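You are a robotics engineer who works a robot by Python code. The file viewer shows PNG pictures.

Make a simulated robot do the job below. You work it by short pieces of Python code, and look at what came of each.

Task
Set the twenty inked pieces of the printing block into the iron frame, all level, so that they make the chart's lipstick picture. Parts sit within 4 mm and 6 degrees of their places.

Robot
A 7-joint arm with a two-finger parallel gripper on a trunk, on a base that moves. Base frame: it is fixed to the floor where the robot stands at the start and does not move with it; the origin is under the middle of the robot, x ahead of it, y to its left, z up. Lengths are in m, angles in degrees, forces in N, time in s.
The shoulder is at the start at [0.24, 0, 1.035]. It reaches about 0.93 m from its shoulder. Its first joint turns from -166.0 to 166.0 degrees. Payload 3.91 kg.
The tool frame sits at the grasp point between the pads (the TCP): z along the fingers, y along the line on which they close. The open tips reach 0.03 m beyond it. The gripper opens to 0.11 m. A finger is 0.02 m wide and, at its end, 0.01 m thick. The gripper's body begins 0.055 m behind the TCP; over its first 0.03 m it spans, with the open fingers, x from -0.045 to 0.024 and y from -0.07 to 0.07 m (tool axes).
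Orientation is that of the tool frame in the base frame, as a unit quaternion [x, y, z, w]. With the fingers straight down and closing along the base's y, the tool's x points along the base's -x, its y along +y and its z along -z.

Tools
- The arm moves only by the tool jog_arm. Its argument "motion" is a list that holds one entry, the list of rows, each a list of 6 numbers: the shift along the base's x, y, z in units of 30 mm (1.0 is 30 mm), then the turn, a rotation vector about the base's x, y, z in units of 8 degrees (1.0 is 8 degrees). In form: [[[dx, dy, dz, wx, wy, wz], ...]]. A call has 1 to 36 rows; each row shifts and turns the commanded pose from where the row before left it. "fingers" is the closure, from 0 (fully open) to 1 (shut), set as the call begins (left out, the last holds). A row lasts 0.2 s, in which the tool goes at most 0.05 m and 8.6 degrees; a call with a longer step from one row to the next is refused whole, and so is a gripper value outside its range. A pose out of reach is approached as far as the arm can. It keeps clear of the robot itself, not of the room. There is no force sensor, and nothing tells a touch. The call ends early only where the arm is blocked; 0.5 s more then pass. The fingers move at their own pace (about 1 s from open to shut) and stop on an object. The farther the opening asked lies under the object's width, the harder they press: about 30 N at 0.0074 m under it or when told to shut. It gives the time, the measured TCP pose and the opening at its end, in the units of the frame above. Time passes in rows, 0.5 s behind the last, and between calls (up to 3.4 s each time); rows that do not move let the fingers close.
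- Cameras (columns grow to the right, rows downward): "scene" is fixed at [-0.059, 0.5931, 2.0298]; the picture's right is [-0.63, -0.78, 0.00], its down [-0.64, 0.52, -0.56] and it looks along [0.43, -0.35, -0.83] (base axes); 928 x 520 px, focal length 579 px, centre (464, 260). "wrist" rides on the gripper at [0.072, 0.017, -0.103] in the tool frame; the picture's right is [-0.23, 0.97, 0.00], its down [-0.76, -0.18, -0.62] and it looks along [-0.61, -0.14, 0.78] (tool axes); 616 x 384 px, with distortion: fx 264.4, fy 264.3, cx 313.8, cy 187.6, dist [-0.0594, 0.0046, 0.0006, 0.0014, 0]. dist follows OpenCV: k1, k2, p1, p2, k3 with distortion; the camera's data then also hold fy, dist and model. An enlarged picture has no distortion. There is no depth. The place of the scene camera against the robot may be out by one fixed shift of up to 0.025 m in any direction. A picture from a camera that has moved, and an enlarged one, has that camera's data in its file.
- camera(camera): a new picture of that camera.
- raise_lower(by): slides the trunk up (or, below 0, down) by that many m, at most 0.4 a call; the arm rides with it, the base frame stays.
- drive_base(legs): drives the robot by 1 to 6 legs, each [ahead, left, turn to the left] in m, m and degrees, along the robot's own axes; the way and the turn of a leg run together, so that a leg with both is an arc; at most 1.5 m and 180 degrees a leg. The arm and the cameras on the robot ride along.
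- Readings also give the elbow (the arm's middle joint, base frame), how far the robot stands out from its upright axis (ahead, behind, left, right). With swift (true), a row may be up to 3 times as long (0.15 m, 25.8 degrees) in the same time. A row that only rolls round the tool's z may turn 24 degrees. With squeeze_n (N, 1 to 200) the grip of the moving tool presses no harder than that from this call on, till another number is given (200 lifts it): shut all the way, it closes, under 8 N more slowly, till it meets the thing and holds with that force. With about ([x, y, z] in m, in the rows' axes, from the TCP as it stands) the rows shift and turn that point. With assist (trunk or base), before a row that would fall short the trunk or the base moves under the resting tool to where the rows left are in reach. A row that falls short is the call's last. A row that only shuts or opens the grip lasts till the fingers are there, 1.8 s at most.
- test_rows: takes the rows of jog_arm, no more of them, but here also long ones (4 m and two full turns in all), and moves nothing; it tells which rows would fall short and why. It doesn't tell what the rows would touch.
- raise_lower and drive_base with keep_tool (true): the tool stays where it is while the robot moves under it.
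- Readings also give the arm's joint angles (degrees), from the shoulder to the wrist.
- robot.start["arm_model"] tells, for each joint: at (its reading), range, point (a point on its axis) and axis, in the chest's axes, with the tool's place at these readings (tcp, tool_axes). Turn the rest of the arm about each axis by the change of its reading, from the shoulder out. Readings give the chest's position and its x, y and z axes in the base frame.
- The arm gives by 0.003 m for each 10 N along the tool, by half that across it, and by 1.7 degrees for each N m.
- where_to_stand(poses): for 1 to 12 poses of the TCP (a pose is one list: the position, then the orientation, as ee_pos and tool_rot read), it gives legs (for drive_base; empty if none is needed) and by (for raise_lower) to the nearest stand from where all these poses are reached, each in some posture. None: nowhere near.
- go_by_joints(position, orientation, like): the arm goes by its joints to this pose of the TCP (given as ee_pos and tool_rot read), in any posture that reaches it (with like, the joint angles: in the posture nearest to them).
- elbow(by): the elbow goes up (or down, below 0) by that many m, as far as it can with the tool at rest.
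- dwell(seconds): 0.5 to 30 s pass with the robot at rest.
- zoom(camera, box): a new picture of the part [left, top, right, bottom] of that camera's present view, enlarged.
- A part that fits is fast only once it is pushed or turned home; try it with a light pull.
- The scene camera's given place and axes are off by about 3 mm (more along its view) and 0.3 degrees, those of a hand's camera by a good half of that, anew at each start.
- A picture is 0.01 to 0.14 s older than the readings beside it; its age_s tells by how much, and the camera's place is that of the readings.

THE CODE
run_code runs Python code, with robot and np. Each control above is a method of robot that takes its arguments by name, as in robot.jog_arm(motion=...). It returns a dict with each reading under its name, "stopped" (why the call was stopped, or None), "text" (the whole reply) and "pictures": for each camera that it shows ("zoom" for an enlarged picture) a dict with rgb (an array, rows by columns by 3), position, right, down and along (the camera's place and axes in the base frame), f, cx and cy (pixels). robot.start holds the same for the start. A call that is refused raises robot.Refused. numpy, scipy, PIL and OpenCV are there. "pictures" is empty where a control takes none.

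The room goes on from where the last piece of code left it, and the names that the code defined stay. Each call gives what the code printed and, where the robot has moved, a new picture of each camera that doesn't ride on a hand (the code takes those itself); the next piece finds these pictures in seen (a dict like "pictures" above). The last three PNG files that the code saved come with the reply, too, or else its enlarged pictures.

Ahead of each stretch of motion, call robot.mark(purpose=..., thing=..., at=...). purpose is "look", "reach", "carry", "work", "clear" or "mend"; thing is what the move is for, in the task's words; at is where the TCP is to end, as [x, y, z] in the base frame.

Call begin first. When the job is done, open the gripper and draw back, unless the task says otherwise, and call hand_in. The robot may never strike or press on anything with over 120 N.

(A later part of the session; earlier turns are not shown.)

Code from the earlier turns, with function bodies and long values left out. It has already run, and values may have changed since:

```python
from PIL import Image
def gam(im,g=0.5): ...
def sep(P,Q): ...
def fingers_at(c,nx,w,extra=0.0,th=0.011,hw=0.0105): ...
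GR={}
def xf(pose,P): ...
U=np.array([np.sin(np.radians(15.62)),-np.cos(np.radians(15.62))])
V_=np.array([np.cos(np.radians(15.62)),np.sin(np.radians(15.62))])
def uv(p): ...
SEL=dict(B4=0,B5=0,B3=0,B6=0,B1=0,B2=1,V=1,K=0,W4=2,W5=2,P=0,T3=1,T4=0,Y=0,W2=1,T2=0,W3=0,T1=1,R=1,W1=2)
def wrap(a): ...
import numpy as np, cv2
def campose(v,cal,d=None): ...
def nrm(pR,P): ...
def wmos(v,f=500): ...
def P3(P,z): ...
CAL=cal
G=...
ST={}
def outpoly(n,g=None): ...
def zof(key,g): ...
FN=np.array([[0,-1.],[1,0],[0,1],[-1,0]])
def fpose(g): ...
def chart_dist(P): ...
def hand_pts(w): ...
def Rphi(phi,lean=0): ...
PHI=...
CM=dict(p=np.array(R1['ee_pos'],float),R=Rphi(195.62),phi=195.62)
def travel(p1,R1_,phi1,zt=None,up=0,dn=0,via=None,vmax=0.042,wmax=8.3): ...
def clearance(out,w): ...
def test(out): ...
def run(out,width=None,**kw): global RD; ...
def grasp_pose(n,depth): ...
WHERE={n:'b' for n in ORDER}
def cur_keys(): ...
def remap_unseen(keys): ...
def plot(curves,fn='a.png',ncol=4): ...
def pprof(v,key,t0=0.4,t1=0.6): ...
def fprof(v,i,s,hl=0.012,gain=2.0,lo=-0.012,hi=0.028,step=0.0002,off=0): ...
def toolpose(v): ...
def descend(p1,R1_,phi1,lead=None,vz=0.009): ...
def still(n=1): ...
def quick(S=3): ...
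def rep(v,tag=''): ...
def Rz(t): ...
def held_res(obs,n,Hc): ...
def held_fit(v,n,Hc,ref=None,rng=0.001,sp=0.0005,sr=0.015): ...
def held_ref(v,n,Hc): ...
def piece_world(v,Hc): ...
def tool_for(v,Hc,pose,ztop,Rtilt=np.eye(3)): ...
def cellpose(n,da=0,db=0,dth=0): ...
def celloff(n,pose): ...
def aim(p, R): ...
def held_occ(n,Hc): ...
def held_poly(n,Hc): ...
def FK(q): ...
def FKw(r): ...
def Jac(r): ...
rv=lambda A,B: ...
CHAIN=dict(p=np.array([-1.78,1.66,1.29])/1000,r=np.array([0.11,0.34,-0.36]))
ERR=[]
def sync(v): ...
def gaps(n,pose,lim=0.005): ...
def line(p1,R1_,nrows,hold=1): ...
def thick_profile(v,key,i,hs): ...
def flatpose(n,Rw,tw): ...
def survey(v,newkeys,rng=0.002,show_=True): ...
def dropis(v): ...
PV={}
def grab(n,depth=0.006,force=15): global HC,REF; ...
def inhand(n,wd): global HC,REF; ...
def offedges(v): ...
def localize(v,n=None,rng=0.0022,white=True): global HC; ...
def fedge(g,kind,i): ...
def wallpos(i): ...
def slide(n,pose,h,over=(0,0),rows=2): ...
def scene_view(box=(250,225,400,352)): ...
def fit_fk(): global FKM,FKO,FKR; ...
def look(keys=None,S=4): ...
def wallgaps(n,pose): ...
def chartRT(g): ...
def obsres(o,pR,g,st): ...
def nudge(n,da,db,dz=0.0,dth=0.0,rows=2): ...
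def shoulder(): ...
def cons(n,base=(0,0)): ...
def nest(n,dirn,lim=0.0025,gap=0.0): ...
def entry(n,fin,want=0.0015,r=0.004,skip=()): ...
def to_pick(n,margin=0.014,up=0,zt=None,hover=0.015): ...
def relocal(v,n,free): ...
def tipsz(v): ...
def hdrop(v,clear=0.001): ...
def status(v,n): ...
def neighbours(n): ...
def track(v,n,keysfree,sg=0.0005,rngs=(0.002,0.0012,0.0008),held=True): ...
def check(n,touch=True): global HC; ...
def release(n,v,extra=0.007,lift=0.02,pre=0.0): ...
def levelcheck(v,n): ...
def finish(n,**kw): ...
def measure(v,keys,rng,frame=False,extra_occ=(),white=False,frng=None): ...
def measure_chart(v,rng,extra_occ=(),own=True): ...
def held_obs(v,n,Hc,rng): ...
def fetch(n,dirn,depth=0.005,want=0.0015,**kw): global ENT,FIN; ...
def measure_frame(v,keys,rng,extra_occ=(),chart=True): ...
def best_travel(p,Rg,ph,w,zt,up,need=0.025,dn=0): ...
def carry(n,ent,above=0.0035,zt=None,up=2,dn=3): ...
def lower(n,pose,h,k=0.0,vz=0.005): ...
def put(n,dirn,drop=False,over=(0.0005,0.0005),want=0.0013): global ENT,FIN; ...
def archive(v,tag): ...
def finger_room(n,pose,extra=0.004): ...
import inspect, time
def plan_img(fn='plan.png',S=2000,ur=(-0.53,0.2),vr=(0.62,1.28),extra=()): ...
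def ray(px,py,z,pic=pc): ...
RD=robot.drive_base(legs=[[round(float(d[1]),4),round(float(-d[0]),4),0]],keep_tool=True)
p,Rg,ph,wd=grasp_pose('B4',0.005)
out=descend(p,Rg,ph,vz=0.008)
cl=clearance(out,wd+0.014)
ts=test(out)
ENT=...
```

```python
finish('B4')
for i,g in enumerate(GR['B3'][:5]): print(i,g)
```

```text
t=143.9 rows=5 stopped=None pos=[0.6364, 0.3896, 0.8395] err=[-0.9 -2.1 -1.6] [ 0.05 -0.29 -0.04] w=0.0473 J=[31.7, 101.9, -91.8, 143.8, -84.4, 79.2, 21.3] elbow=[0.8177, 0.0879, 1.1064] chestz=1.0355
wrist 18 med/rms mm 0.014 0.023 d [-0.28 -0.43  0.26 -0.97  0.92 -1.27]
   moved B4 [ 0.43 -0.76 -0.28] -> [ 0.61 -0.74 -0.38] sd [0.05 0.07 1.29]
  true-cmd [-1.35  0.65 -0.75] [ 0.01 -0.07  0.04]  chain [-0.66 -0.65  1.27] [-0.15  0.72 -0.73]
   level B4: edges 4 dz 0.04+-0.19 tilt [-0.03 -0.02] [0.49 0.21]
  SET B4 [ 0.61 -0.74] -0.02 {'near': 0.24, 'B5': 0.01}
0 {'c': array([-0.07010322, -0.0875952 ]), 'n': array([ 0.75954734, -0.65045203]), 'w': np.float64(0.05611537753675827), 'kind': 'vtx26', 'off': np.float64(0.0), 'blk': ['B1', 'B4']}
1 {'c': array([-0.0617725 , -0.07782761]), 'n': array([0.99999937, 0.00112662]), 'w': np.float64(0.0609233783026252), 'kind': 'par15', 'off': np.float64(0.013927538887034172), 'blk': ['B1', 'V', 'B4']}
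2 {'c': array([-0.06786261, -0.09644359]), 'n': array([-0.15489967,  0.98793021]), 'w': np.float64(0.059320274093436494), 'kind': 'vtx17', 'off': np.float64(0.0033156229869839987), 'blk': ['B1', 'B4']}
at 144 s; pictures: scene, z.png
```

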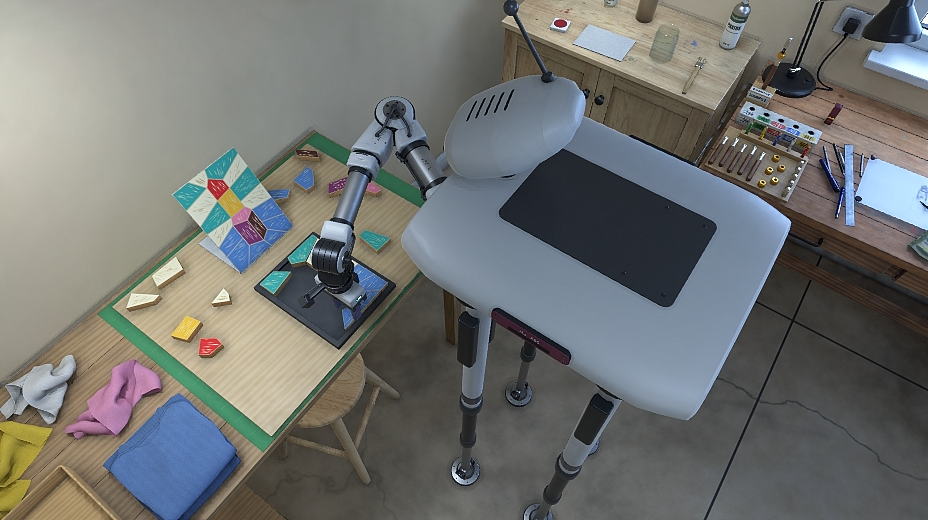

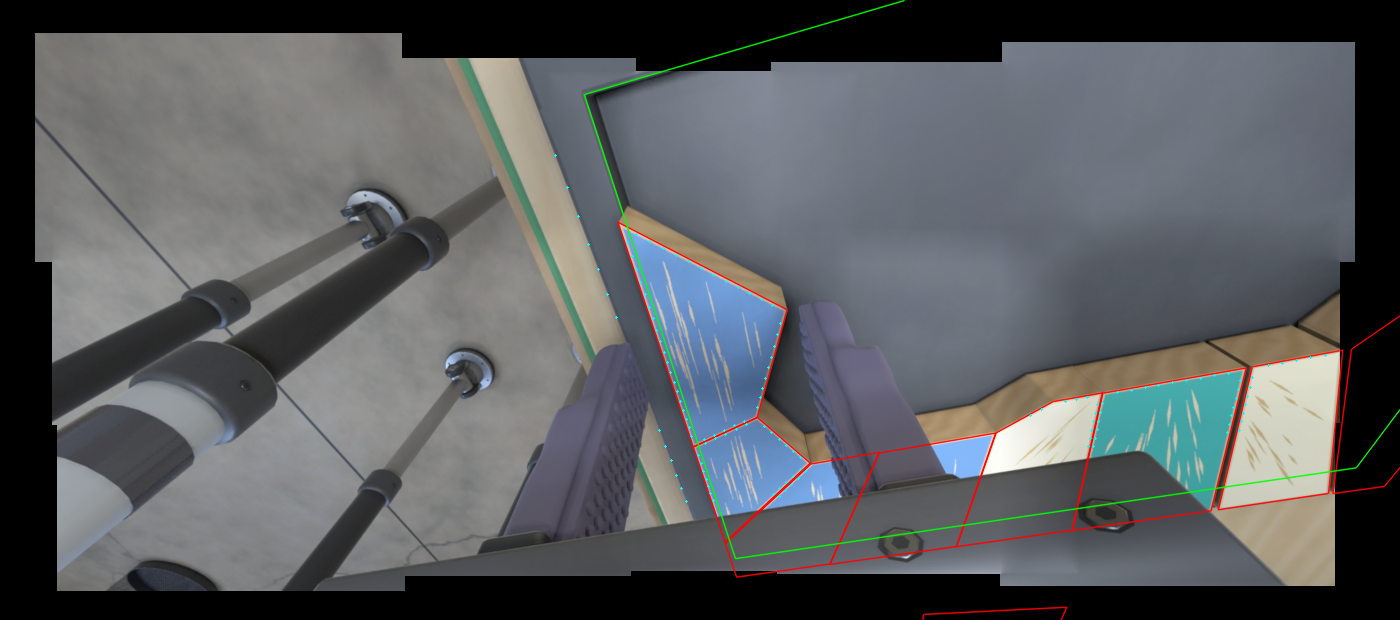

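```python
v=fetch('B3',(-1,-1),depth=0.004,want=0.0015)
```

```text
B3 rows 16 phi 152 chart 0.03 0.02 0 every row is in reach
t=147.3 rows=16 stopped=None pos=[1.096, 0.2508, 0.8315] err=[ 1.5 -3.5 -2.6] [-0.17 -0.19  0.34] w=0.0713 J=[41.1, 93.6, -94.9, 69.9, -85.0, 86.5, -108.1] elbow=[0.8082, 0.0274, 1.0527] chestz=1.0356
wrist 14 med/rms mm 0.026 0.096 d [-0.3  -0.4   0.33  0.66  1.6  -2.  ]
   ('B3', 'b') shift [-0.02  0.05] -0.01 deg sd [0.03 0.04 0.98]
   off edges [(('V', 'b'), 1, -0.19), (('P', 'b'), 1, 0.28)]
  true-cmd [ 0.2  -2.46 -2.29] [-0.11 -0.05  0.33]  chain [-0.46 -3.1  -1.02] [-0.25  0.67 -0.4 ]
  room [(0.0068, 'B3'), (0.0198, 'B1')]
t=148.4 rows=5 stopped=None pos=[1.0941, 0.2553, 0.8178] err=[-0.4  1.   2.7] [-0.08 -0.33 -0.24] w=0.0713 J=[40.7, 92.6, -95.7, 70.0, -85.8, 85.4, -107.1] elbow=[0.8142, 0.0302, 1.0457] chestz=1.0356
t=149.8 rows=1 stopped=None pos=[1.094, 0.2552, 0.8178] err=[-0.5  0.9  2.7] [-0.08 -0.33 -0.24] w=0.0564 J=[40.7, 92.6, -95.7, 70.0, -85.8, 85.4, -107.1] elbow=[0.8142, 0.0302, 1.0457] chestz=1.0356
wrist 14 med/rms mm 0.031 0.077 d [ 0.74  0.97 -0.13 -0.54  0.79 -0.63]
  ref res [(0, 8, 0.031), (1, 17, -0.006), (2, 7, 0.016), (3, 20, 0.029), (4, 18, 0.001)]
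  true-cmd [-0.58  1.31  2.53] [-0.14 -0.11 -0.19]  chain [-1.04 -1.8   1.51] [-0.39  0.56 -0.59]
  width 56.4 of 57.6, depth 1.47, moved [0.4  0.64] -0.06 cam sd [0.07 0.07 0.04 0.4  0.5  0.24]
  fin [-0.85 -1.  ] {'near': -0.0, 'left': -0.0, 'B4': 1.35} entry [0.65 1.  ] {'near': 2.0, 'left': 1.5, 'B4': 1.51}
B3 carry rows 21 phi 155 chart 0.027 0.02 0 every row is in reach
t=154.2 rows=21 stopped=None pos=[0.6449, 0.4388, 0.8482] err=[ 0.5 -0.6  1. ] [ 0.26  0.21 -0.14] w=0.0564 J=[24.4, 100.7, -91.4, 135.7, -83.4, 81.3, -28.7] elbow=[0.8261, 0.1341, 1.1037] chestz=1.0364
  held: edges [(0, 8), (1, 11), (2, 7), (3, 20), (4, 18)] slip mm [ 0.01  0.01 -0.  ] deg [-0.01  0.    0.  ] chi 0.06
wrist 2 med/rms mm 0.009 0.022 d [ 0.7   0.12 -0.47 -0.39  0.85 -0.11]
  true-cmd [-0.02  1.    0.65] [ 0.12  0.21 -0.12]  chain [-1.05 -0.8   2.16] [-0.27  0.76 -0.72]
  B3: off [-0.47  1.11] -0.12deg, under 24.14 above floor, tilt [0.17 0.17], tips 20.79 over tops, gaps {'near': 2.12, 'left': 0.31, 'B4': 2.39} cam sd [0.23 0.48 0.35]
at 154 s; pictures: scene, g.png, a.png
```

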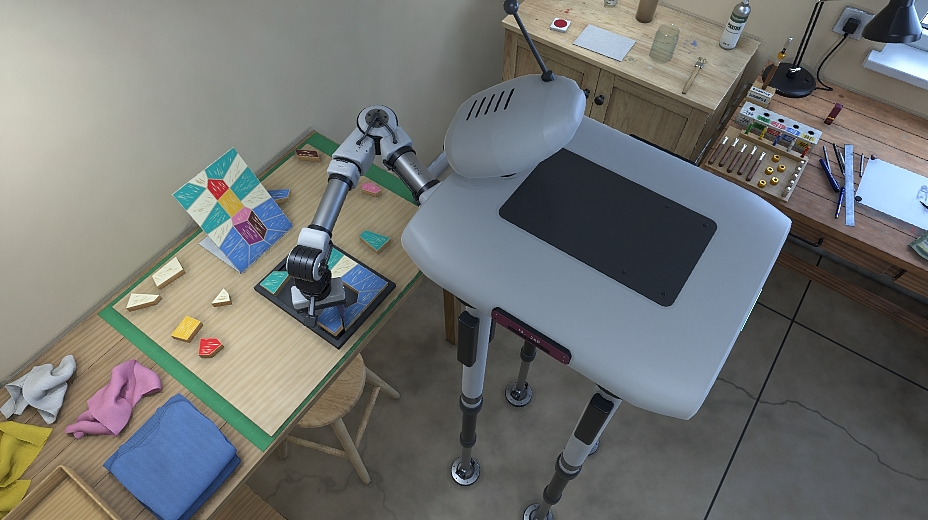

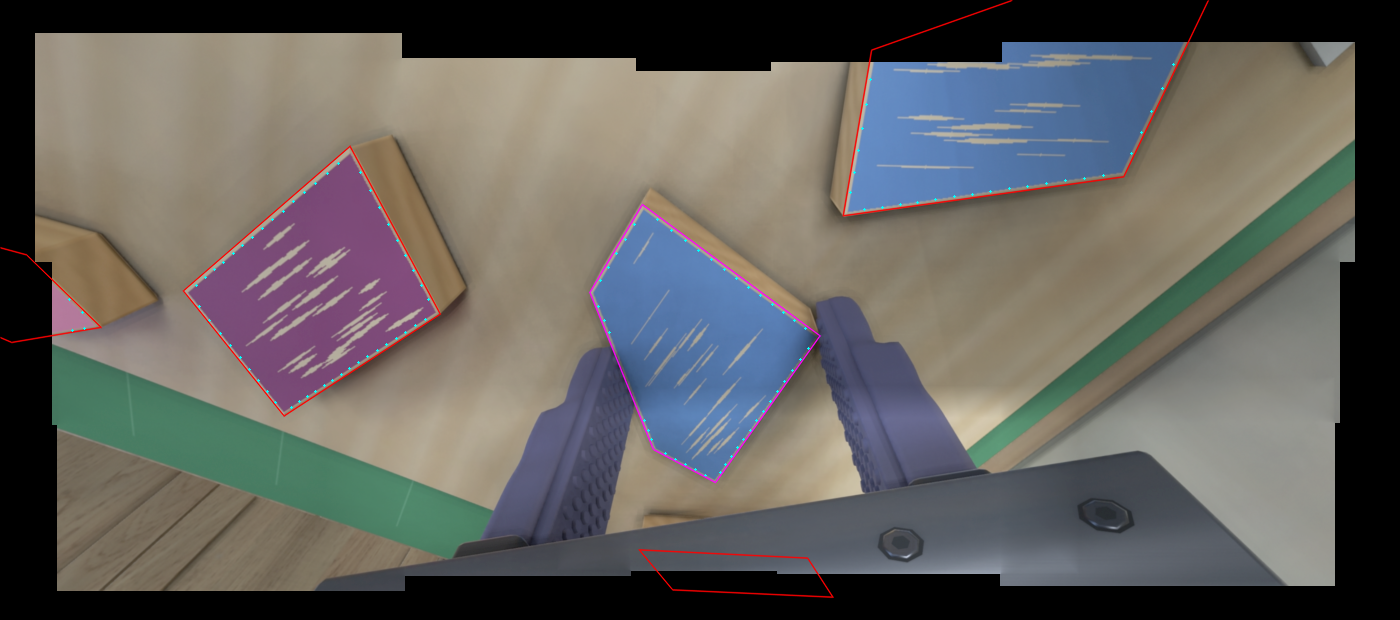

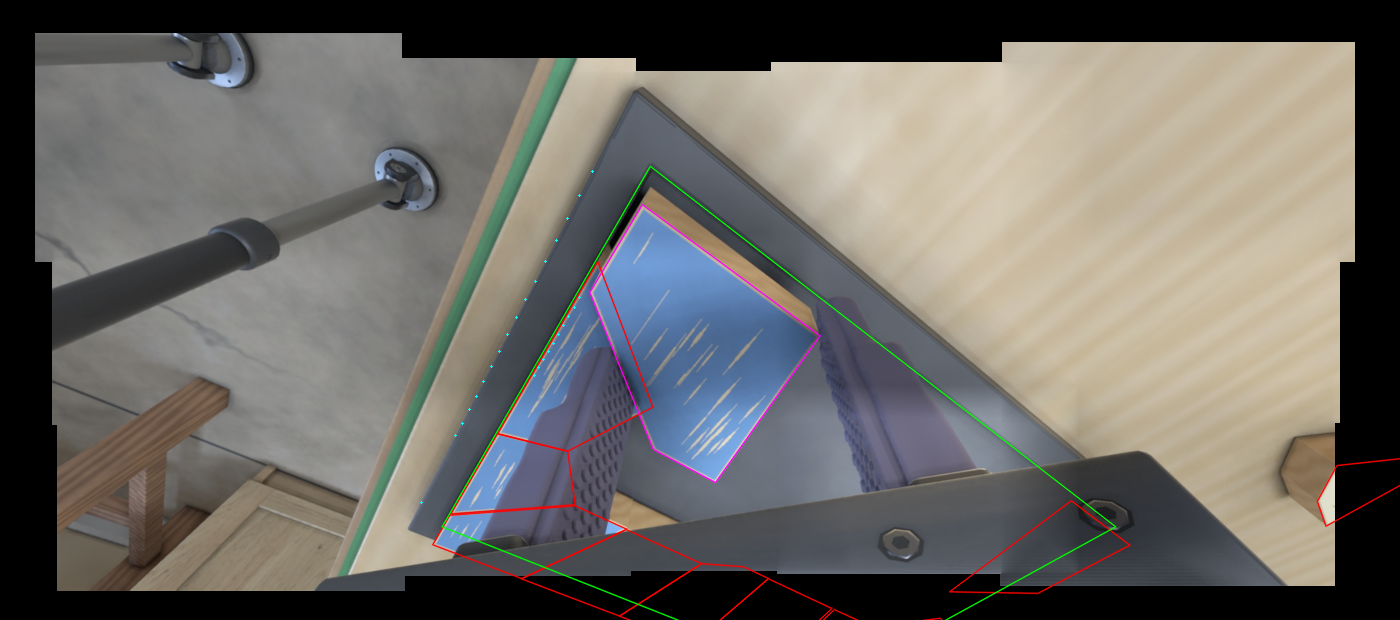

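```python
print({k:(round(float(x),5) if np.isscalar(x) else x) for k,x in G.items()})
for e in ERR[-22:]: print((e[0]*1000).round(2),(e[2]['p']*1000).round(2))
```

```text
{'ZB': 0.78911, 'sc': 1.02618, 'ink': 4e-05, 'beta': -0.20338, 'fx': 0.75024, 'fy': 0.39418, 'ft': -1.29744, 'ai': 0.09566, 'bi': 0.13073, 'wall': 0.01298, 'zw': 0.78387, 'zf': 0.77611, 'o_it': 0.00086, 'o_is': 0.00137, 'o_ot': -0.0002, 'ZF': 0.79513, 'bf': -0.0508, 'wink': -1e-05, 'o_if': -0.00097, 'cx': 1.01262, 'cy': 0.46763, 'cz': 0.88777, 'cyaw': 0.2731, 'ctilt': 1.04844, 'csc': 1.02881, 'casp': 0.99999, 'croll': -0.00014}
[0.39 0.14 0.7 ] [-1.41  1.13  1.65]
[-0.21  0.6  -0.52] [-1.62  1.73  1.13]
[0.59 0.65 0.66] [-1.03  2.38  1.79]
[-0.02 -0.15 -0.45] [-1.05  2.23  1.34]
[-0.58 -0.99 -0.78] [-1.63  1.24  0.56]
[1.48 0.24 0.22] [-0.15  1.48  0.78]
[1.33 0.65 0.32] [1.18 2.13 1.1 ]
[-0.89 -1.56 -0.57] [0.29 0.56 0.53]
[-0.02  0.63 -0.11] [0.28 1.2  0.43]
[1.51 1.28 0.48] [1.79 2.47 0.9 ]
[-1.02 -0.32 -0.13] [0.77 2.15 0.77]
[-0.71 -0.76  0.95] [0.06 1.39 1.73]
[-0.22 -4.78 -0.4 ] [-0.16 -3.39  1.33]
[-1.31 -0.36  0.46] [-1.48 -3.75  1.79]
[0.4  0.09 0.29] [-1.08 -3.66  2.08]
[ 0.51  1.12 -0.48] [-0.56 -2.54  1.6 ]
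[0.71 0.58 0.62] [ 0.15 -1.96  2.22]
[ 0.54  0.66 -0.2 ] [ 0.69 -1.3   2.01]
[-1.35  0.65 -0.75] [-0.66 -0.65  1.27]
[ 0.2  -2.46 -2.29] [-0.46 -3.1  -1.02]
[-0.58  1.31  2.53] [-1.04 -1.8   1.51]
[-0.02  1.    0.65] [-1.05 -0.8   2.16]
at 154 s; pictures: none, as the robot has not moved
```

```python
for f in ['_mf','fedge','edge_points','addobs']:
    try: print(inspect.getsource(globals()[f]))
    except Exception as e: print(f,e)
v=PV['B3'][-1]; print([(o['key'],o['i'],len(o['xy'])) for o in v['obs']])
img,K=wmos(v,1200); img=gam(img,0.6); pR=campose(v,CAL)
def fr_line(kind,i,col):
    h,z=fedge(G,kind,i); nv=np.array(FN[i],float); t=np.array([-nv[1],nv[0]]); L=0.14
    P=xf(fpose(G),nv*h+np.linspace(-L,L,60)[:,None]*t); xy,zz=nrm(pR,P3(P,z))
    for x in xy[zz>0.03]: cv2.circle(img,(int(x[0]*K[0]+K[1]),int(x[1]*K[0]+K[2])),2,col,-1)
for i in range(4):
    fr_line('it',i,(0,255,0)); fr_line('ot',i,(255,0,0)); fr_line('if',i,(255,255,0))
Image.fromarray(img[150:1250,1000:2700]).save('a.png'); print(img.shape,FN)
```

```text
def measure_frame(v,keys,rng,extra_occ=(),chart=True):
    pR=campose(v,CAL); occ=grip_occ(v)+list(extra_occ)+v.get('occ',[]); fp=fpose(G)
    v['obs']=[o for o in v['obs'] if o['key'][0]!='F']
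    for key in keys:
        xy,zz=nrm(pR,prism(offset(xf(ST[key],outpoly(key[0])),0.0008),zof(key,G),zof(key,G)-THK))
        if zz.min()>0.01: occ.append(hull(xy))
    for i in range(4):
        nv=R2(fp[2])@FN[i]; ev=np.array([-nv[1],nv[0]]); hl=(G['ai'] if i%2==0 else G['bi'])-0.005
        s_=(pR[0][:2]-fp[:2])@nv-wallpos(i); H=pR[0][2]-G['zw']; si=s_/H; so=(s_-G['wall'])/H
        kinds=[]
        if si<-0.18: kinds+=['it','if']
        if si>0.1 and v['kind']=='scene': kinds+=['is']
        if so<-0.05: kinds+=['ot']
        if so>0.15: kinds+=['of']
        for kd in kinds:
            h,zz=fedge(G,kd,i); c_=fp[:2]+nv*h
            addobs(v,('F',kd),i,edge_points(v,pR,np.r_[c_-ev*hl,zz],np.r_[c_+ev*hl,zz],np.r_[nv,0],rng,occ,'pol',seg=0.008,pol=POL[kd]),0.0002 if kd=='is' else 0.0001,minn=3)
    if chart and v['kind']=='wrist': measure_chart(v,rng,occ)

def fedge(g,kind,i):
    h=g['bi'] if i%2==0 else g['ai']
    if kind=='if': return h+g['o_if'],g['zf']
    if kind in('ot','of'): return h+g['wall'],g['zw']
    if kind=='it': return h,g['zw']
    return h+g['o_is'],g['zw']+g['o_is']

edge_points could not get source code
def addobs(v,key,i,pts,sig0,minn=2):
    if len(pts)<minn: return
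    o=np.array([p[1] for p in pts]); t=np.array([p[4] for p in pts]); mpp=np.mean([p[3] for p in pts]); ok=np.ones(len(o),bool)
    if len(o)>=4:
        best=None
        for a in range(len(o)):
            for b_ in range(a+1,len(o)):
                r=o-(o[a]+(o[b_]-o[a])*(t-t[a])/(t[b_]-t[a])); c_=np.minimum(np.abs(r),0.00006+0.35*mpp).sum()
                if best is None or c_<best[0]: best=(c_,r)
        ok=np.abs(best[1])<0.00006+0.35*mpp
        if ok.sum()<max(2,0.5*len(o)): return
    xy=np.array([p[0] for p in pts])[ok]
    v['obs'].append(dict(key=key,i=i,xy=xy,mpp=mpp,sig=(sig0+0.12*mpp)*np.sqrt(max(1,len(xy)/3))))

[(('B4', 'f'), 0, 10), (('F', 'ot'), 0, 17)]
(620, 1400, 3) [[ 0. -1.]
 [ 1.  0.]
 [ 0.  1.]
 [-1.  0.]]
at 154 s; pictures: a.png
```

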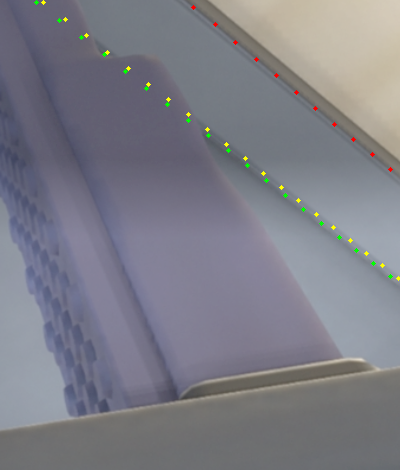

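```python
def wmos2(v,box,f=1500):
    """box in the 1400x620 mosaic's pixels"""
    s=f/500; W,H=int((box[2]-box[0])*s),int((box[3]-box[1])*s); cx,cy=(715-box[0])*s,(440-box[1])*s
    acc=np.zeros((H,W,3),np.float32); cnt=np.zeros((H,W),np.float32)
    for t in v['tiles']:
        k=f/t['f']; M=np.array([[k,0,cx-k*t['cx']+0.5*k-0.5],[0,k,cy-k*t['cy']+0.5*k-0.5]])
        m=np.zeros(t['rgb'].shape[:2],np.uint8); m[1:-1,1:-1]=1; m=cv2.distanceTransform(m,cv2.DIST_L1,3)
        m=cv2.warpAffine(m,M,(W,H)); acc+=cv2.warpAffine(t['rgb'].astype(np.float32),M,(W,H))*m[...,None]; cnt+=m
    return (acc/np.maximum(cnt,1e-6)[...,None]).astype(np.uint8),(f,cx,cy)
def closeup(v,box,f=1500,fn='a.png',held=None,g=0.6,walls=True,pieces=True):
    img,K=wmos2(v,box,f); img=gam(img,g); pR=campose(v,CAL)
    def dots(P,col):
        xy,zz=nrm(pR,P)
        for x in xy[zz>0.03]: cv2.circle(img,(int(round(x[0]*K[0]+K[1]-0.5)),int(round(x[1]*K[0]+K[2]-0.5))),2,col,-1)
    if walls:
        for i in range(4):
            for kind,col in (('it',(0,255,0)),('ot',(255,0,0))):
                h,z=fedge(G,kind,i); nv=np.array(FN[i],float); t=np.array([-nv[1],nv[0]]); L=(G['ai'] if i%2==0 else G['bi'])+(G['wall'] if kind=='ot' else 0)
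                dots(P3(xf(fpose(G),nv*h+np.linspace(-L,L,50)[:,None]*t),z),col)
    if pieces:
        for key in cur_keys():
            P=xf(ST[key],outpoly(key[0]))
            for i in range(len(P)): dots(P3(P[i]+np.linspace(0,1,8)[:,None]*(P[(i+1)%len(P)]-P[i]),zof(key,G)),(255,255,0))
    Image.fromarray(img).save(fn)
closeup(v,(520,70,1000,420))
```

```text
at 154 s; pictures: a.png
```

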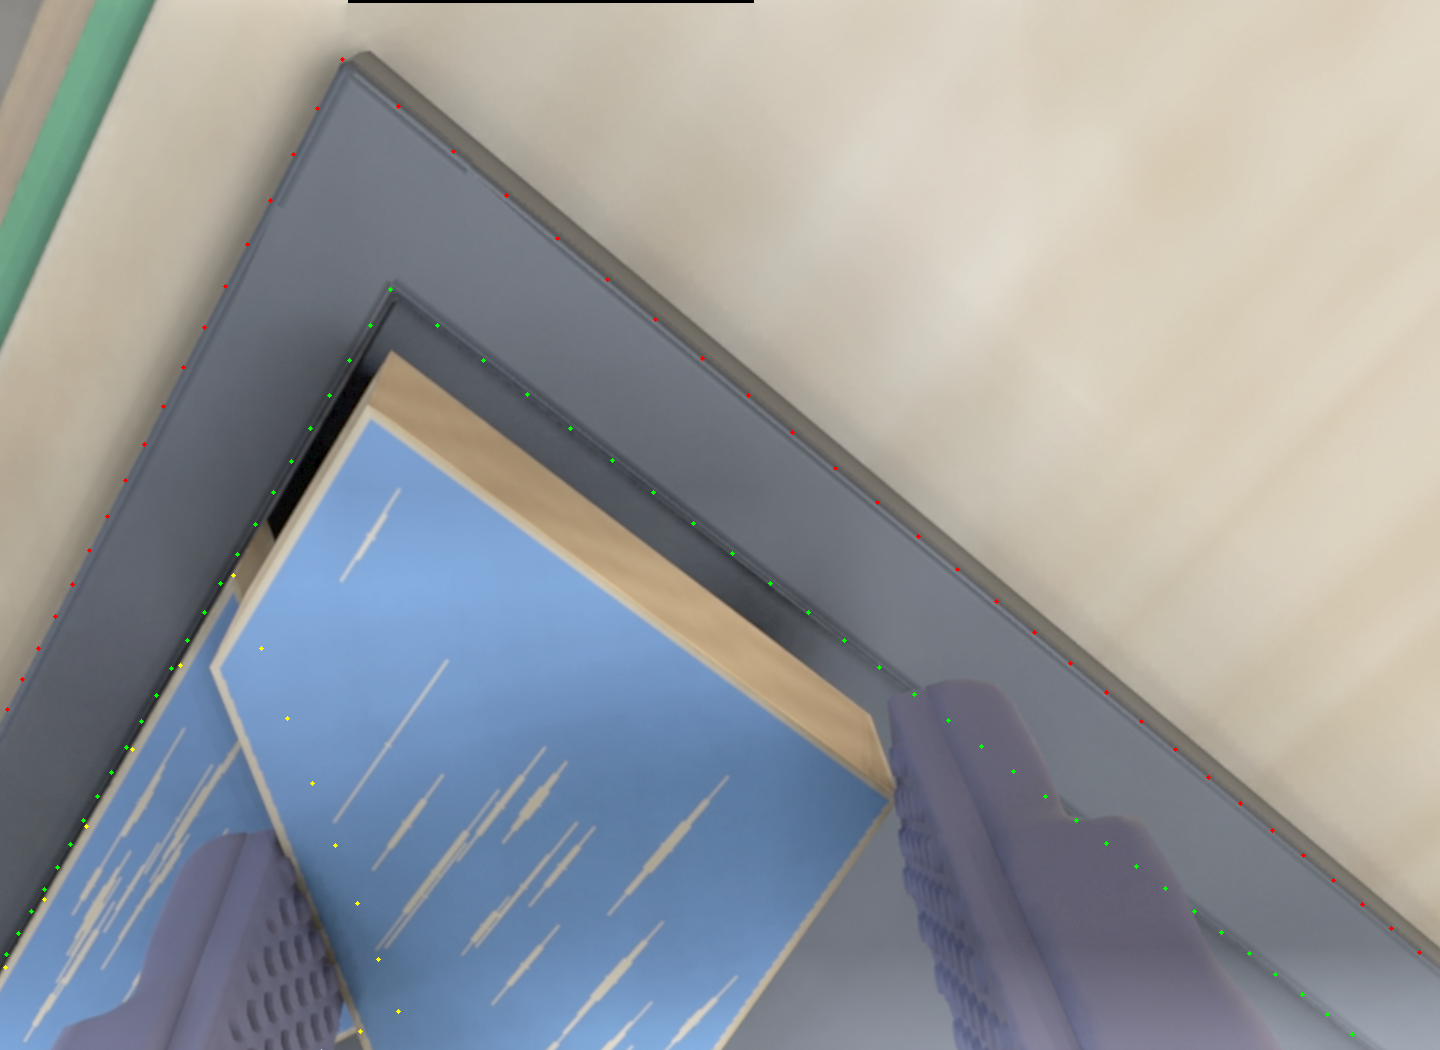

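```python
BIAS=np.zeros(3)
FIN=nest('B3',(-1,-1)); ENT=entry('B3',FIN,0.0019,r=0.005); print(FIN,ENT,gaps('B3',cellpose('B3',*ENT)))
H=hdrop(PV['B3'][-1],0.0016); print(H)
v=lower('B3',cellpose('B3',*ENT),H)
```

```text
[-0.00085424 -0.00099909] [0.00104576 0.00220091] {'near': 3.2, 'left': 1.9, 'B4': 1.93}
0.004979277793590807
  move [  1.27  -1.06 -19.16] pred [0. 0. 0.]
t=155.4 rows=6 stopped=None pos=[0.6458, 0.4369, 0.827] err=[ 0.2 -2.5 -1.6] [-0.06 -0.18  0.33] w=0.0564 J=[23.7, 99.7, -94.8, 135.8, -86.7, 80.2, -28.5] elbow=[0.8267, 0.1309, 1.095] chestz=1.0364
  held: edges [(0, 8), (1, 11), (2, 7), (3, 20), (4, 18)] slip mm [ 0. -0. -0.] deg [ 0.01 -0.    0.  ] chi 0.05
wrist 2 med/rms mm 0.004 0.018 d [ 0.25  0.9  -0.49 -1.36 -0.81 -0.3 ]
  true-cmd [-0.75 -0.41 -1.43] [-0.2  -0.16  0.39]  chain [-1.8  -1.21  0.72] [-0.46  0.6  -0.33]
  B3: off [1.46 1.5 ] 0.39deg, under 3.56 above floor, tilt [-0.23 -0.11], tips 0.07 over tops, gaps {'near': 2.31, 'left': 2.17, 'B4': 1.02} cam sd [0.21 0.48 0.35]
at 155 s; pictures: scene, a.png
```

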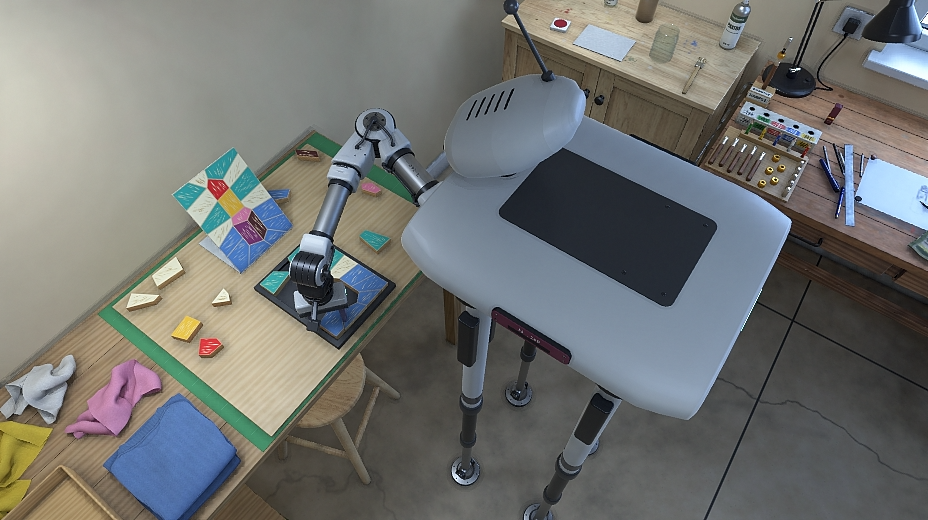

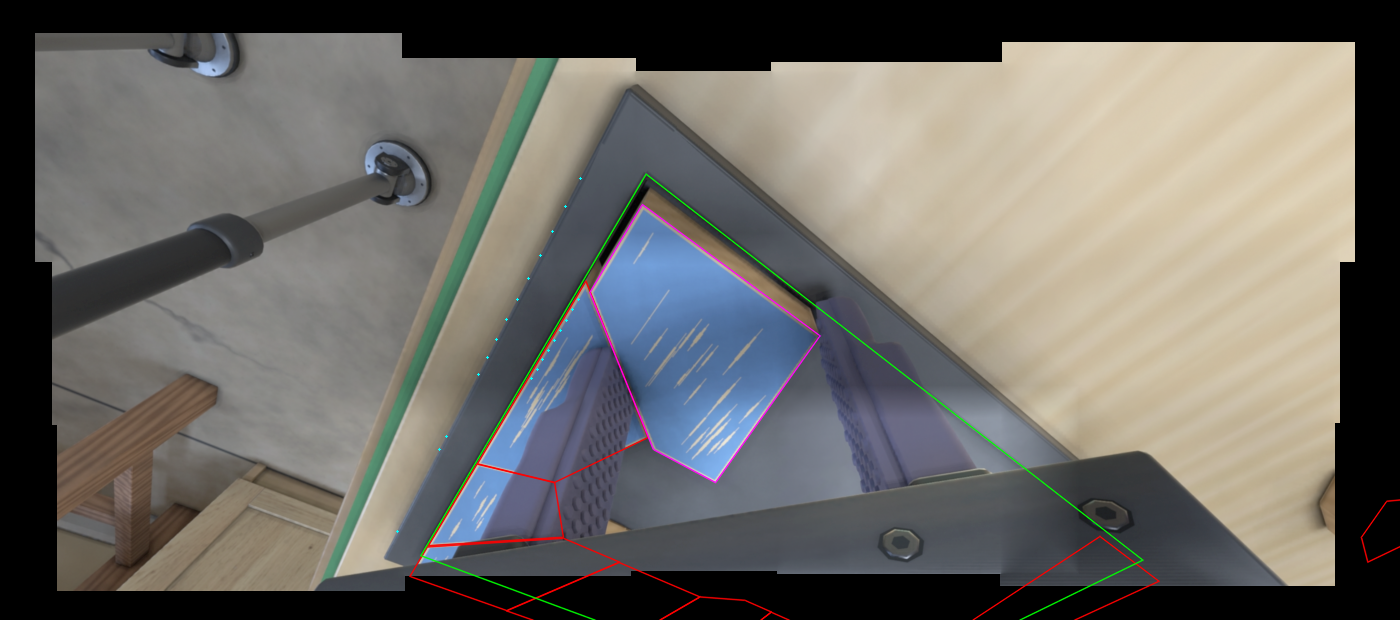

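```python
v=slide('B3',cellpose('B3',*FIN),hdrop(PV['B3'][-1],0.0011),over=(-0.0004,-0.0005))
closeup(v,(520,70,1000,420),fn='c.png')
```

```text
move [-3.43  1.63  0.93] [ 0.2   0.17 -0.39]
t=156.1 rows=3 stopped=None pos=[0.6423, 0.4397, 0.828] err=[ 0.8 -0.9 -0.1] [ 0.19 -0.13 -0.14] w=0.0564 J=[23.5, 99.7, -94.5, 136.0, -86.6, 80.1, -27.6] elbow=[0.8295, 0.1369, 1.0924] chestz=1.0363
  held: edges [(0, 8), (1, 11), (2, 7), (3, 20), (4, 18)] slip mm [-0.    0.01  0.  ] deg [ 0.01 -0.01  0.  ] chi 0.06
wrist 2 med/rms mm 0.005 0.013 d [-0.35 -0.22 -0.86  0.47 -1.3  -1.63]
  true-cmd [ 0.98 -0.25  0.68] [ 0.01 -0.   -0.05]  chain [-0.82 -1.45  1.4 ] [-0.46  0.6  -0.39]
  B3: off [-0.76 -0.61] -0.05deg, under 5.16 above floor, tilt [-0.   -0.01], tips 1.78 over tops, gaps {'near': 0.39, 'left': 0.06, 'B4': 1.47} cam sd [0.22 0.48 0.35]
at 156 s; pictures: scene, a.png, c.png
```

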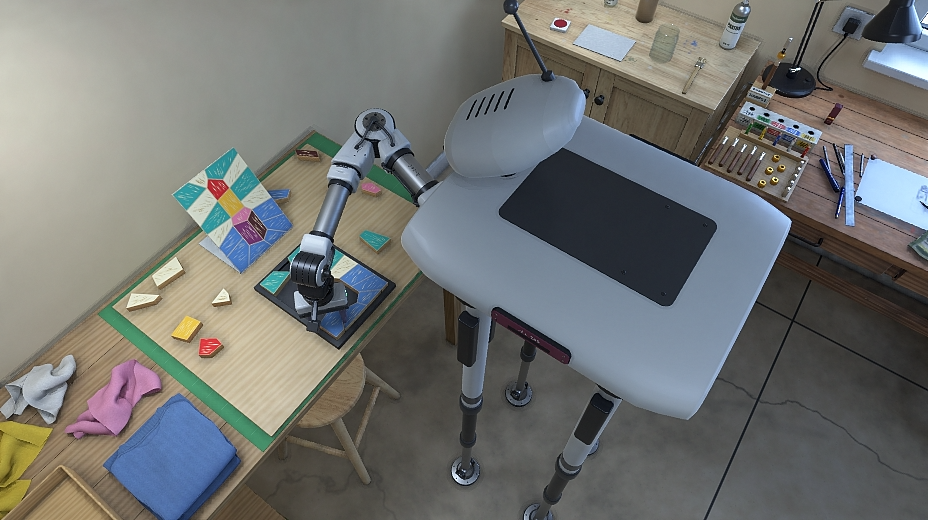

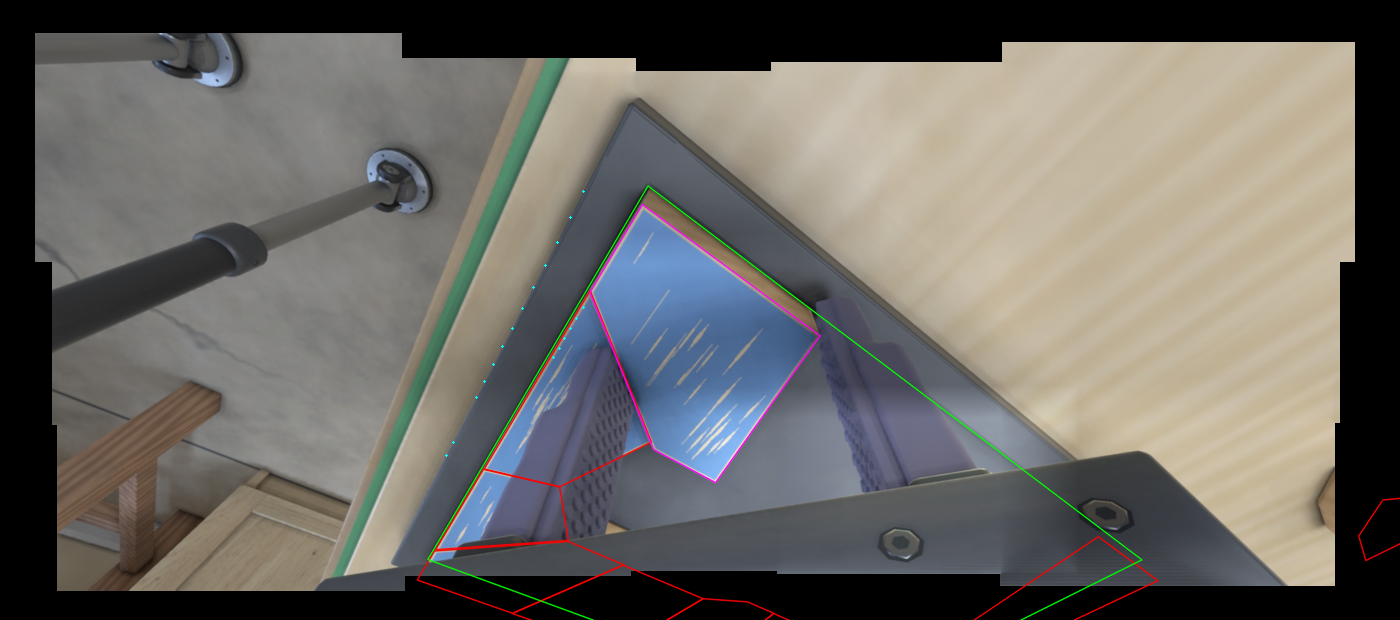

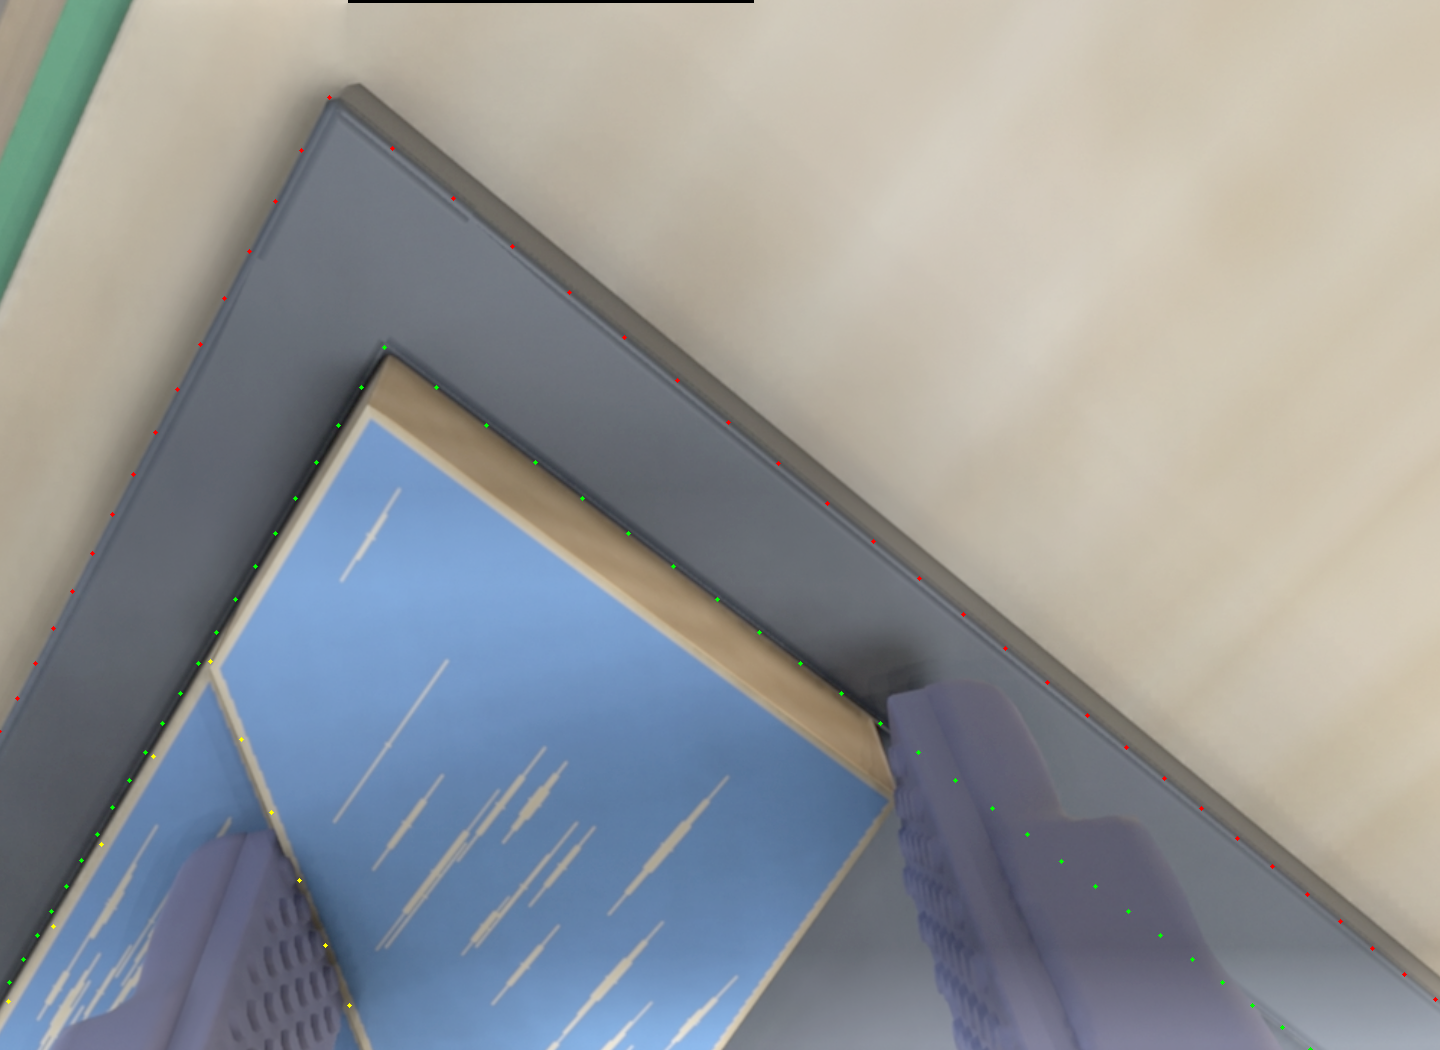

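```python
finish('B3')
```

```text
t=157.5 rows=5 stopped=None pos=[0.6421, 0.4387, 0.8497] err=[-0.3 -1.7  0.9] [0.35 0.07 0.14] w=0.0635 J=[24.2, 100.9, -91.2, 136.0, -83.3, 81.2, -28.4] elbow=[0.8253, 0.1314, 1.104] chestz=1.0364
wrist 9 med/rms mm 0.015 0.019 d [ 0.59  0.33  0.07 -1.62  0.14 -0.63]
   moved B3 [-0.76 -0.61 -0.95] -> [-0.43 -0.29 -4.12] sd [0.14 0.4  1.39]
  true-cmd [-0.78  0.17  0.23] [0.26 0.18 0.13]  chain [-1.6  -1.28  1.64] [-0.19  0.78 -0.25]
   level B3: edges 5 dz -0.07+-0.16 tilt [0.32 0.14] [0.25 0.16]
  SET B3 [-0.43 -0.29] -0.24 {'near': 0.72, 'left': 0.28, 'B4': 1.44}
at 158 s; pictures: scene, z.png
```

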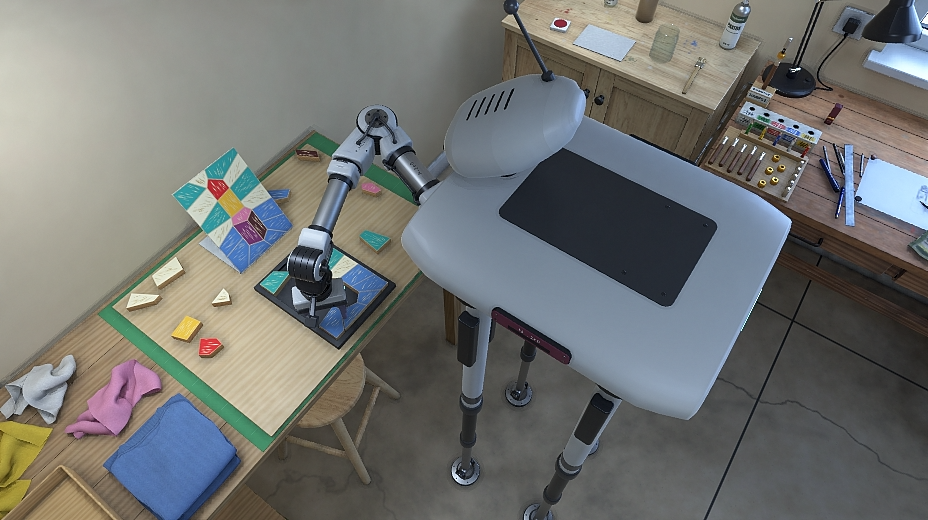

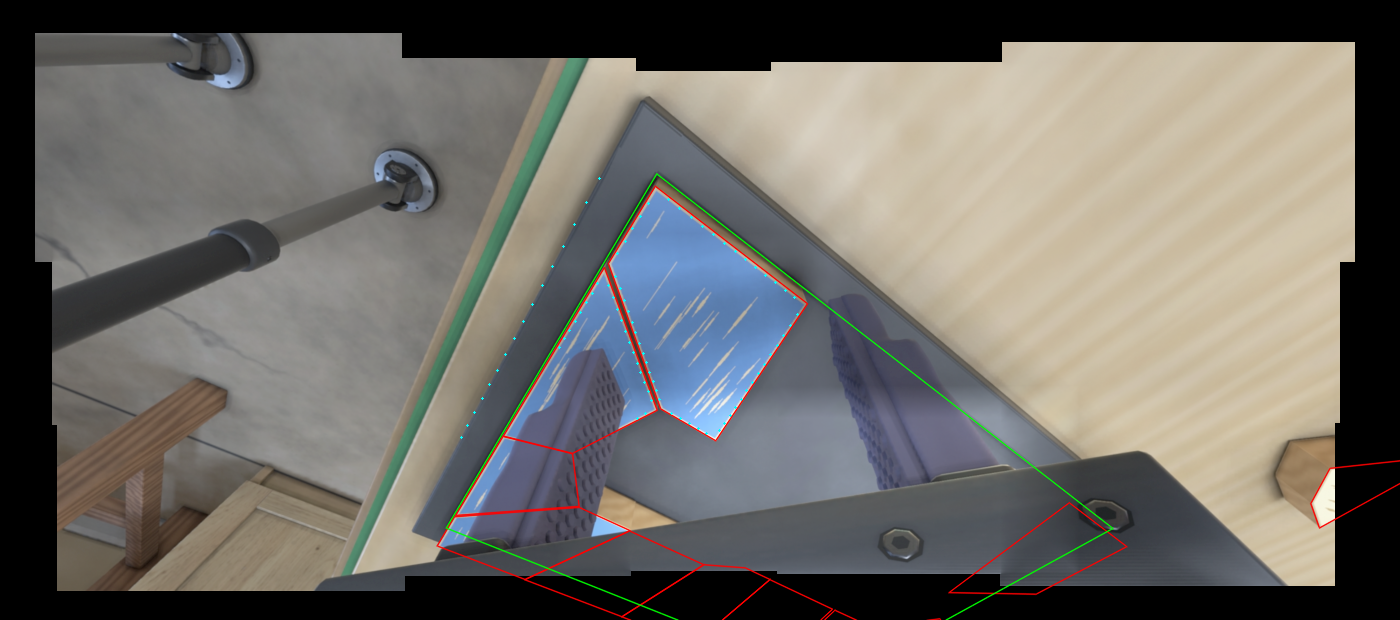

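```python
for i,g in enumerate(GR['B1'][:5]): print(i,g)
n='B1'
for gi in range(min(4,len(GR[n]))):
    g=GR[n][gi]; po=ST[(n,'b')]; c_=xf(po,g['c']*G['sc']); a=np.degrees(np.arctan2(g['n'][1],g['n'][0])+po[2])+90; w=g['w']*G['sc']
    for ph in (wrap(a),wrap(a+180)):
        res=[]
        for lean in (-25,-20,-15,-10,0,10,15,20,25):
            Rg=Rphi(ph,lean); cl=[]
            for dz in (-0.004,0.015,0.045):
                tip=np.r_[c_,G['ZB']+dz]; p=tip-0.03*Rg[:,2]; cl.append(chart_dist(hand_pts(w+0.012)@Rg.T+p).min())
            res.append((lean,round(min(cl)*1000)))
        print(gi,round(ph),res)
print(uv(Rphi(137,15)[:2,2]))
```

```text
0 {'c': array([-0.061748  , -0.04722473]), 'n': array([9.99999980e-01, 1.97744225e-04]), 'w': np.float64(0.06085970664230535), 'kind': 'par21', 'off': np.float64(-0.0003523360995693406), 'blk': ['W4', 'V']}
1 {'c': array([-0.04000095, -0.04275043]), 'n': array([-0.30360395,  0.95279832]), 'w': np.float64(0.03838527281723009), 'kind': 'vtx12', 'off': np.float64(-0.020618899524223917), 'blk': ['W4', 'V', 'B3']}
0 137 [(-25, -3), (-20, -3), (-15, -3), (-10, -3), (0, -3), (10, -3), (15, -3), (20, -3), (25, -2)]
0 -43 [(-25, 18), (-20, 17), (-15, 16), (-10, 8), (0, -3), (10, -3), (15, -3), (20, -3), (25, -3)]
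1 -115 [(-25, -3), (-20, -3), (-15, -3), (-10, -3), (0, -3), (10, -3), (15, -3), (20, -3), (25, -3)]
1 65 [(-25, -3), (-20, -3), (-15, -3), (-10, -3), (0, -3), (10, -3), (15, -3), (20, -3), (25, -1)]
[-0.22096226 -0.13477009]
at 158 s; pictures: none, as the robot has not moved
```

```python
LEAN={'B1':-15}; PHI['B1']=(-43,196)
def grasp_pose(n,depth):
    g=GR[n][SEL[n]]; po=ST[(n,'b')]; c_=xf(po,g['c']*G['sc']); a=np.degrees(np.arctan2(g['n'][1],g['n'][0])+po[2])+90
    ph=PHI[n][0]+((a-PHI[n][0]+90)%180-90); Rg=Rphi(ph,LEAN.get(n,0))
    return np.r_[c_,G['ZB']-depth]-0.03*Rg[:,2],Rg,ph,g['w']*G['sc']
CH0=np.array([-0.0008,-0.0016,0.0015])
def grab(n,depth=0.005,force=15):
    v=PV[n][-1]; ne=[o for o in v['obs'] if o['key']==(n,'b')]; assert len(ne)>=3
    p,Rg,ph,wd=grasp_pose(n,depth); tip=p+0.03*Rg[:,2]
    F=fingers_at(tip[:2],Rg[:2,1],RD['gripper_width'],0,th=0.013)
    room=sorted((round(float(min(sep(f,xf(ST[(m,'b')],outpoly(m))) for f in F)),4),m) for m in WHERE if WHERE[m]=='b')[:2]; print('  room',room); assert room[0][0]>0.003
    pred=0.6*(CH0-CHAIN['p']); print('  pred',(pred*1000).round(2))
    out=descend(p-pred,Rg,ph,vz=0.008); assert clearance(out,RD['gripper_width'])>0.008; run(out+[out[-1]])
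    v=look(); survey(v,[],show_=False); sync(v); got=G['ZB']-(CM['p']+0.03*CM['R'][:,2])[2]; print('  depth before closing %.2f'%(got*1000))
    if got<depth-0.0016 or got>depth+0.002:
        run(line(CM['p']+[0,0,(got-depth)*0.8],CM['R'],1))
    run(still(1),0.0,squeeze_n=force)
    return inhand(n,wd)
p,Rg,ph,wd=grasp_pose('B1',-0.018)
cl,out,dv,du=best_travel(p,Rg,ph,wd+0.012,G['ZF']+0.062,0); print(len(out),cl,dv,du,ph,test(out))
print([round(float(chart_dist(hand_pts(wd+0.012)@o[1].T+o[0]).min())*1000) for o in out])
print([uv(o[0][:2]).round(3).tolist() for o in out][::3])
```

```text
26 -0.003 0 0 -42.83701132873114 every row is in reach
[250, 238, 221, 202, 185, 169, 153, 137, 122, 107, 94, 83, 62, 41, 22, 5, -3, -3, 3, -3, -3, -3, -3, 3, 22, 28]
[[-0.25, 0.74], [-0.227, 0.781], [-0.198, 0.834], [-0.169, 0.888], [-0.14, 0.941], [-0.111, 0.994], [-0.082, 1.047], [-0.053, 1.101], [-0.03, 1.142]]
at 158 s; pictures: scene
```

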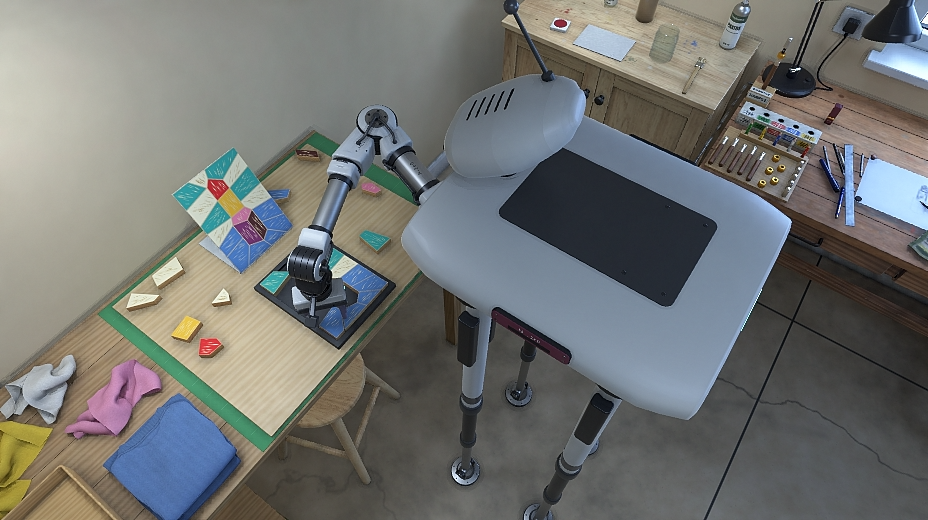

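```python
def best_travel(p,Rg,ph,w,zt,up,need=0.025,dn=0):
    mid=(CM['p'][:2]+p[:2])/2; best=None
    cand=sorted([(dv,du) for dv in np.arange(-0.08,0.121,0.02) for du in np.arange(-0.14,0.141,0.02)],key=lambda x:round(np.hypot(*x),4))
    goal=None
    for dv,du in cand:
        via=None if abs(dv)+abs(du)<1e-6 else mid-dv*V_+du*U
        out=travel(p,Rg,ph,zt=zt,up=up,dn=dn,via=via)
        if goal is None: goal=min(need,clearance(out[-1:],w)-0.002,clearance([(CM['p'],CM['R'],0)],w)-0.002)
        cl=clearance(out,w)
        if best is None or cl>best[0]+0.002: best=(cl,out,round(dv,3),round(du,3))
        if cl>=goal: return cl,out,round(dv,3),round(du,3)
    return best
t0=time.time()
cl,out,dv,du=best_travel(p,Rg,ph,wd+0.012,G['ZF']+0.062,0); print(len(out),cl,dv,du,ph,test(out),time.time()-t0)
print([round(float(chart_dist(hand_pts(wd+0.012)@o[1].T+o[0]).min())*1000) for o in out])
print([uv(o[0][:2]).round(3).tolist()+[round(float((o[0]+0.03*o[1][:,2])[2]),3)] for o in out][::2])
p2,Rg2,_,_=grasp_pose('B1',0.004); print(chart_dist(hand_pts(wd+0.012)@Rg2.T+p2).min())
```

```text
26 0.019 -0.08 0.14 -42.83701132873114 every row is in reach 30.4118812084198
[250, 239, 223, 206, 190, 176, 161, 145, 131, 117, 105, 95, 72, 51, 42, 33, 49, 38, 30, 34, 34, 21, 19, 22, 27, 28]
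[[-0.249, 0.739, 0.823], [-0.226, 0.76, 0.827], [-0.192, 0.793, 0.827], [-0.159, 0.826, 0.827], [-0.127, 0.859, 0.827], [-0.096, 0.893, 0.827], [-0.065, 0.929, 0.827], [-0.036, 0.965, 0.827], [-0.01, 1.004, 0.828], [0.011, 1.045, 0.828], [0.022, 1.09, 0.828], [0.003, 1.131, 0.828], [-0.025, 1.144, 0.813]]
0.016046044203676293
at 158 s; pictures: scene
```

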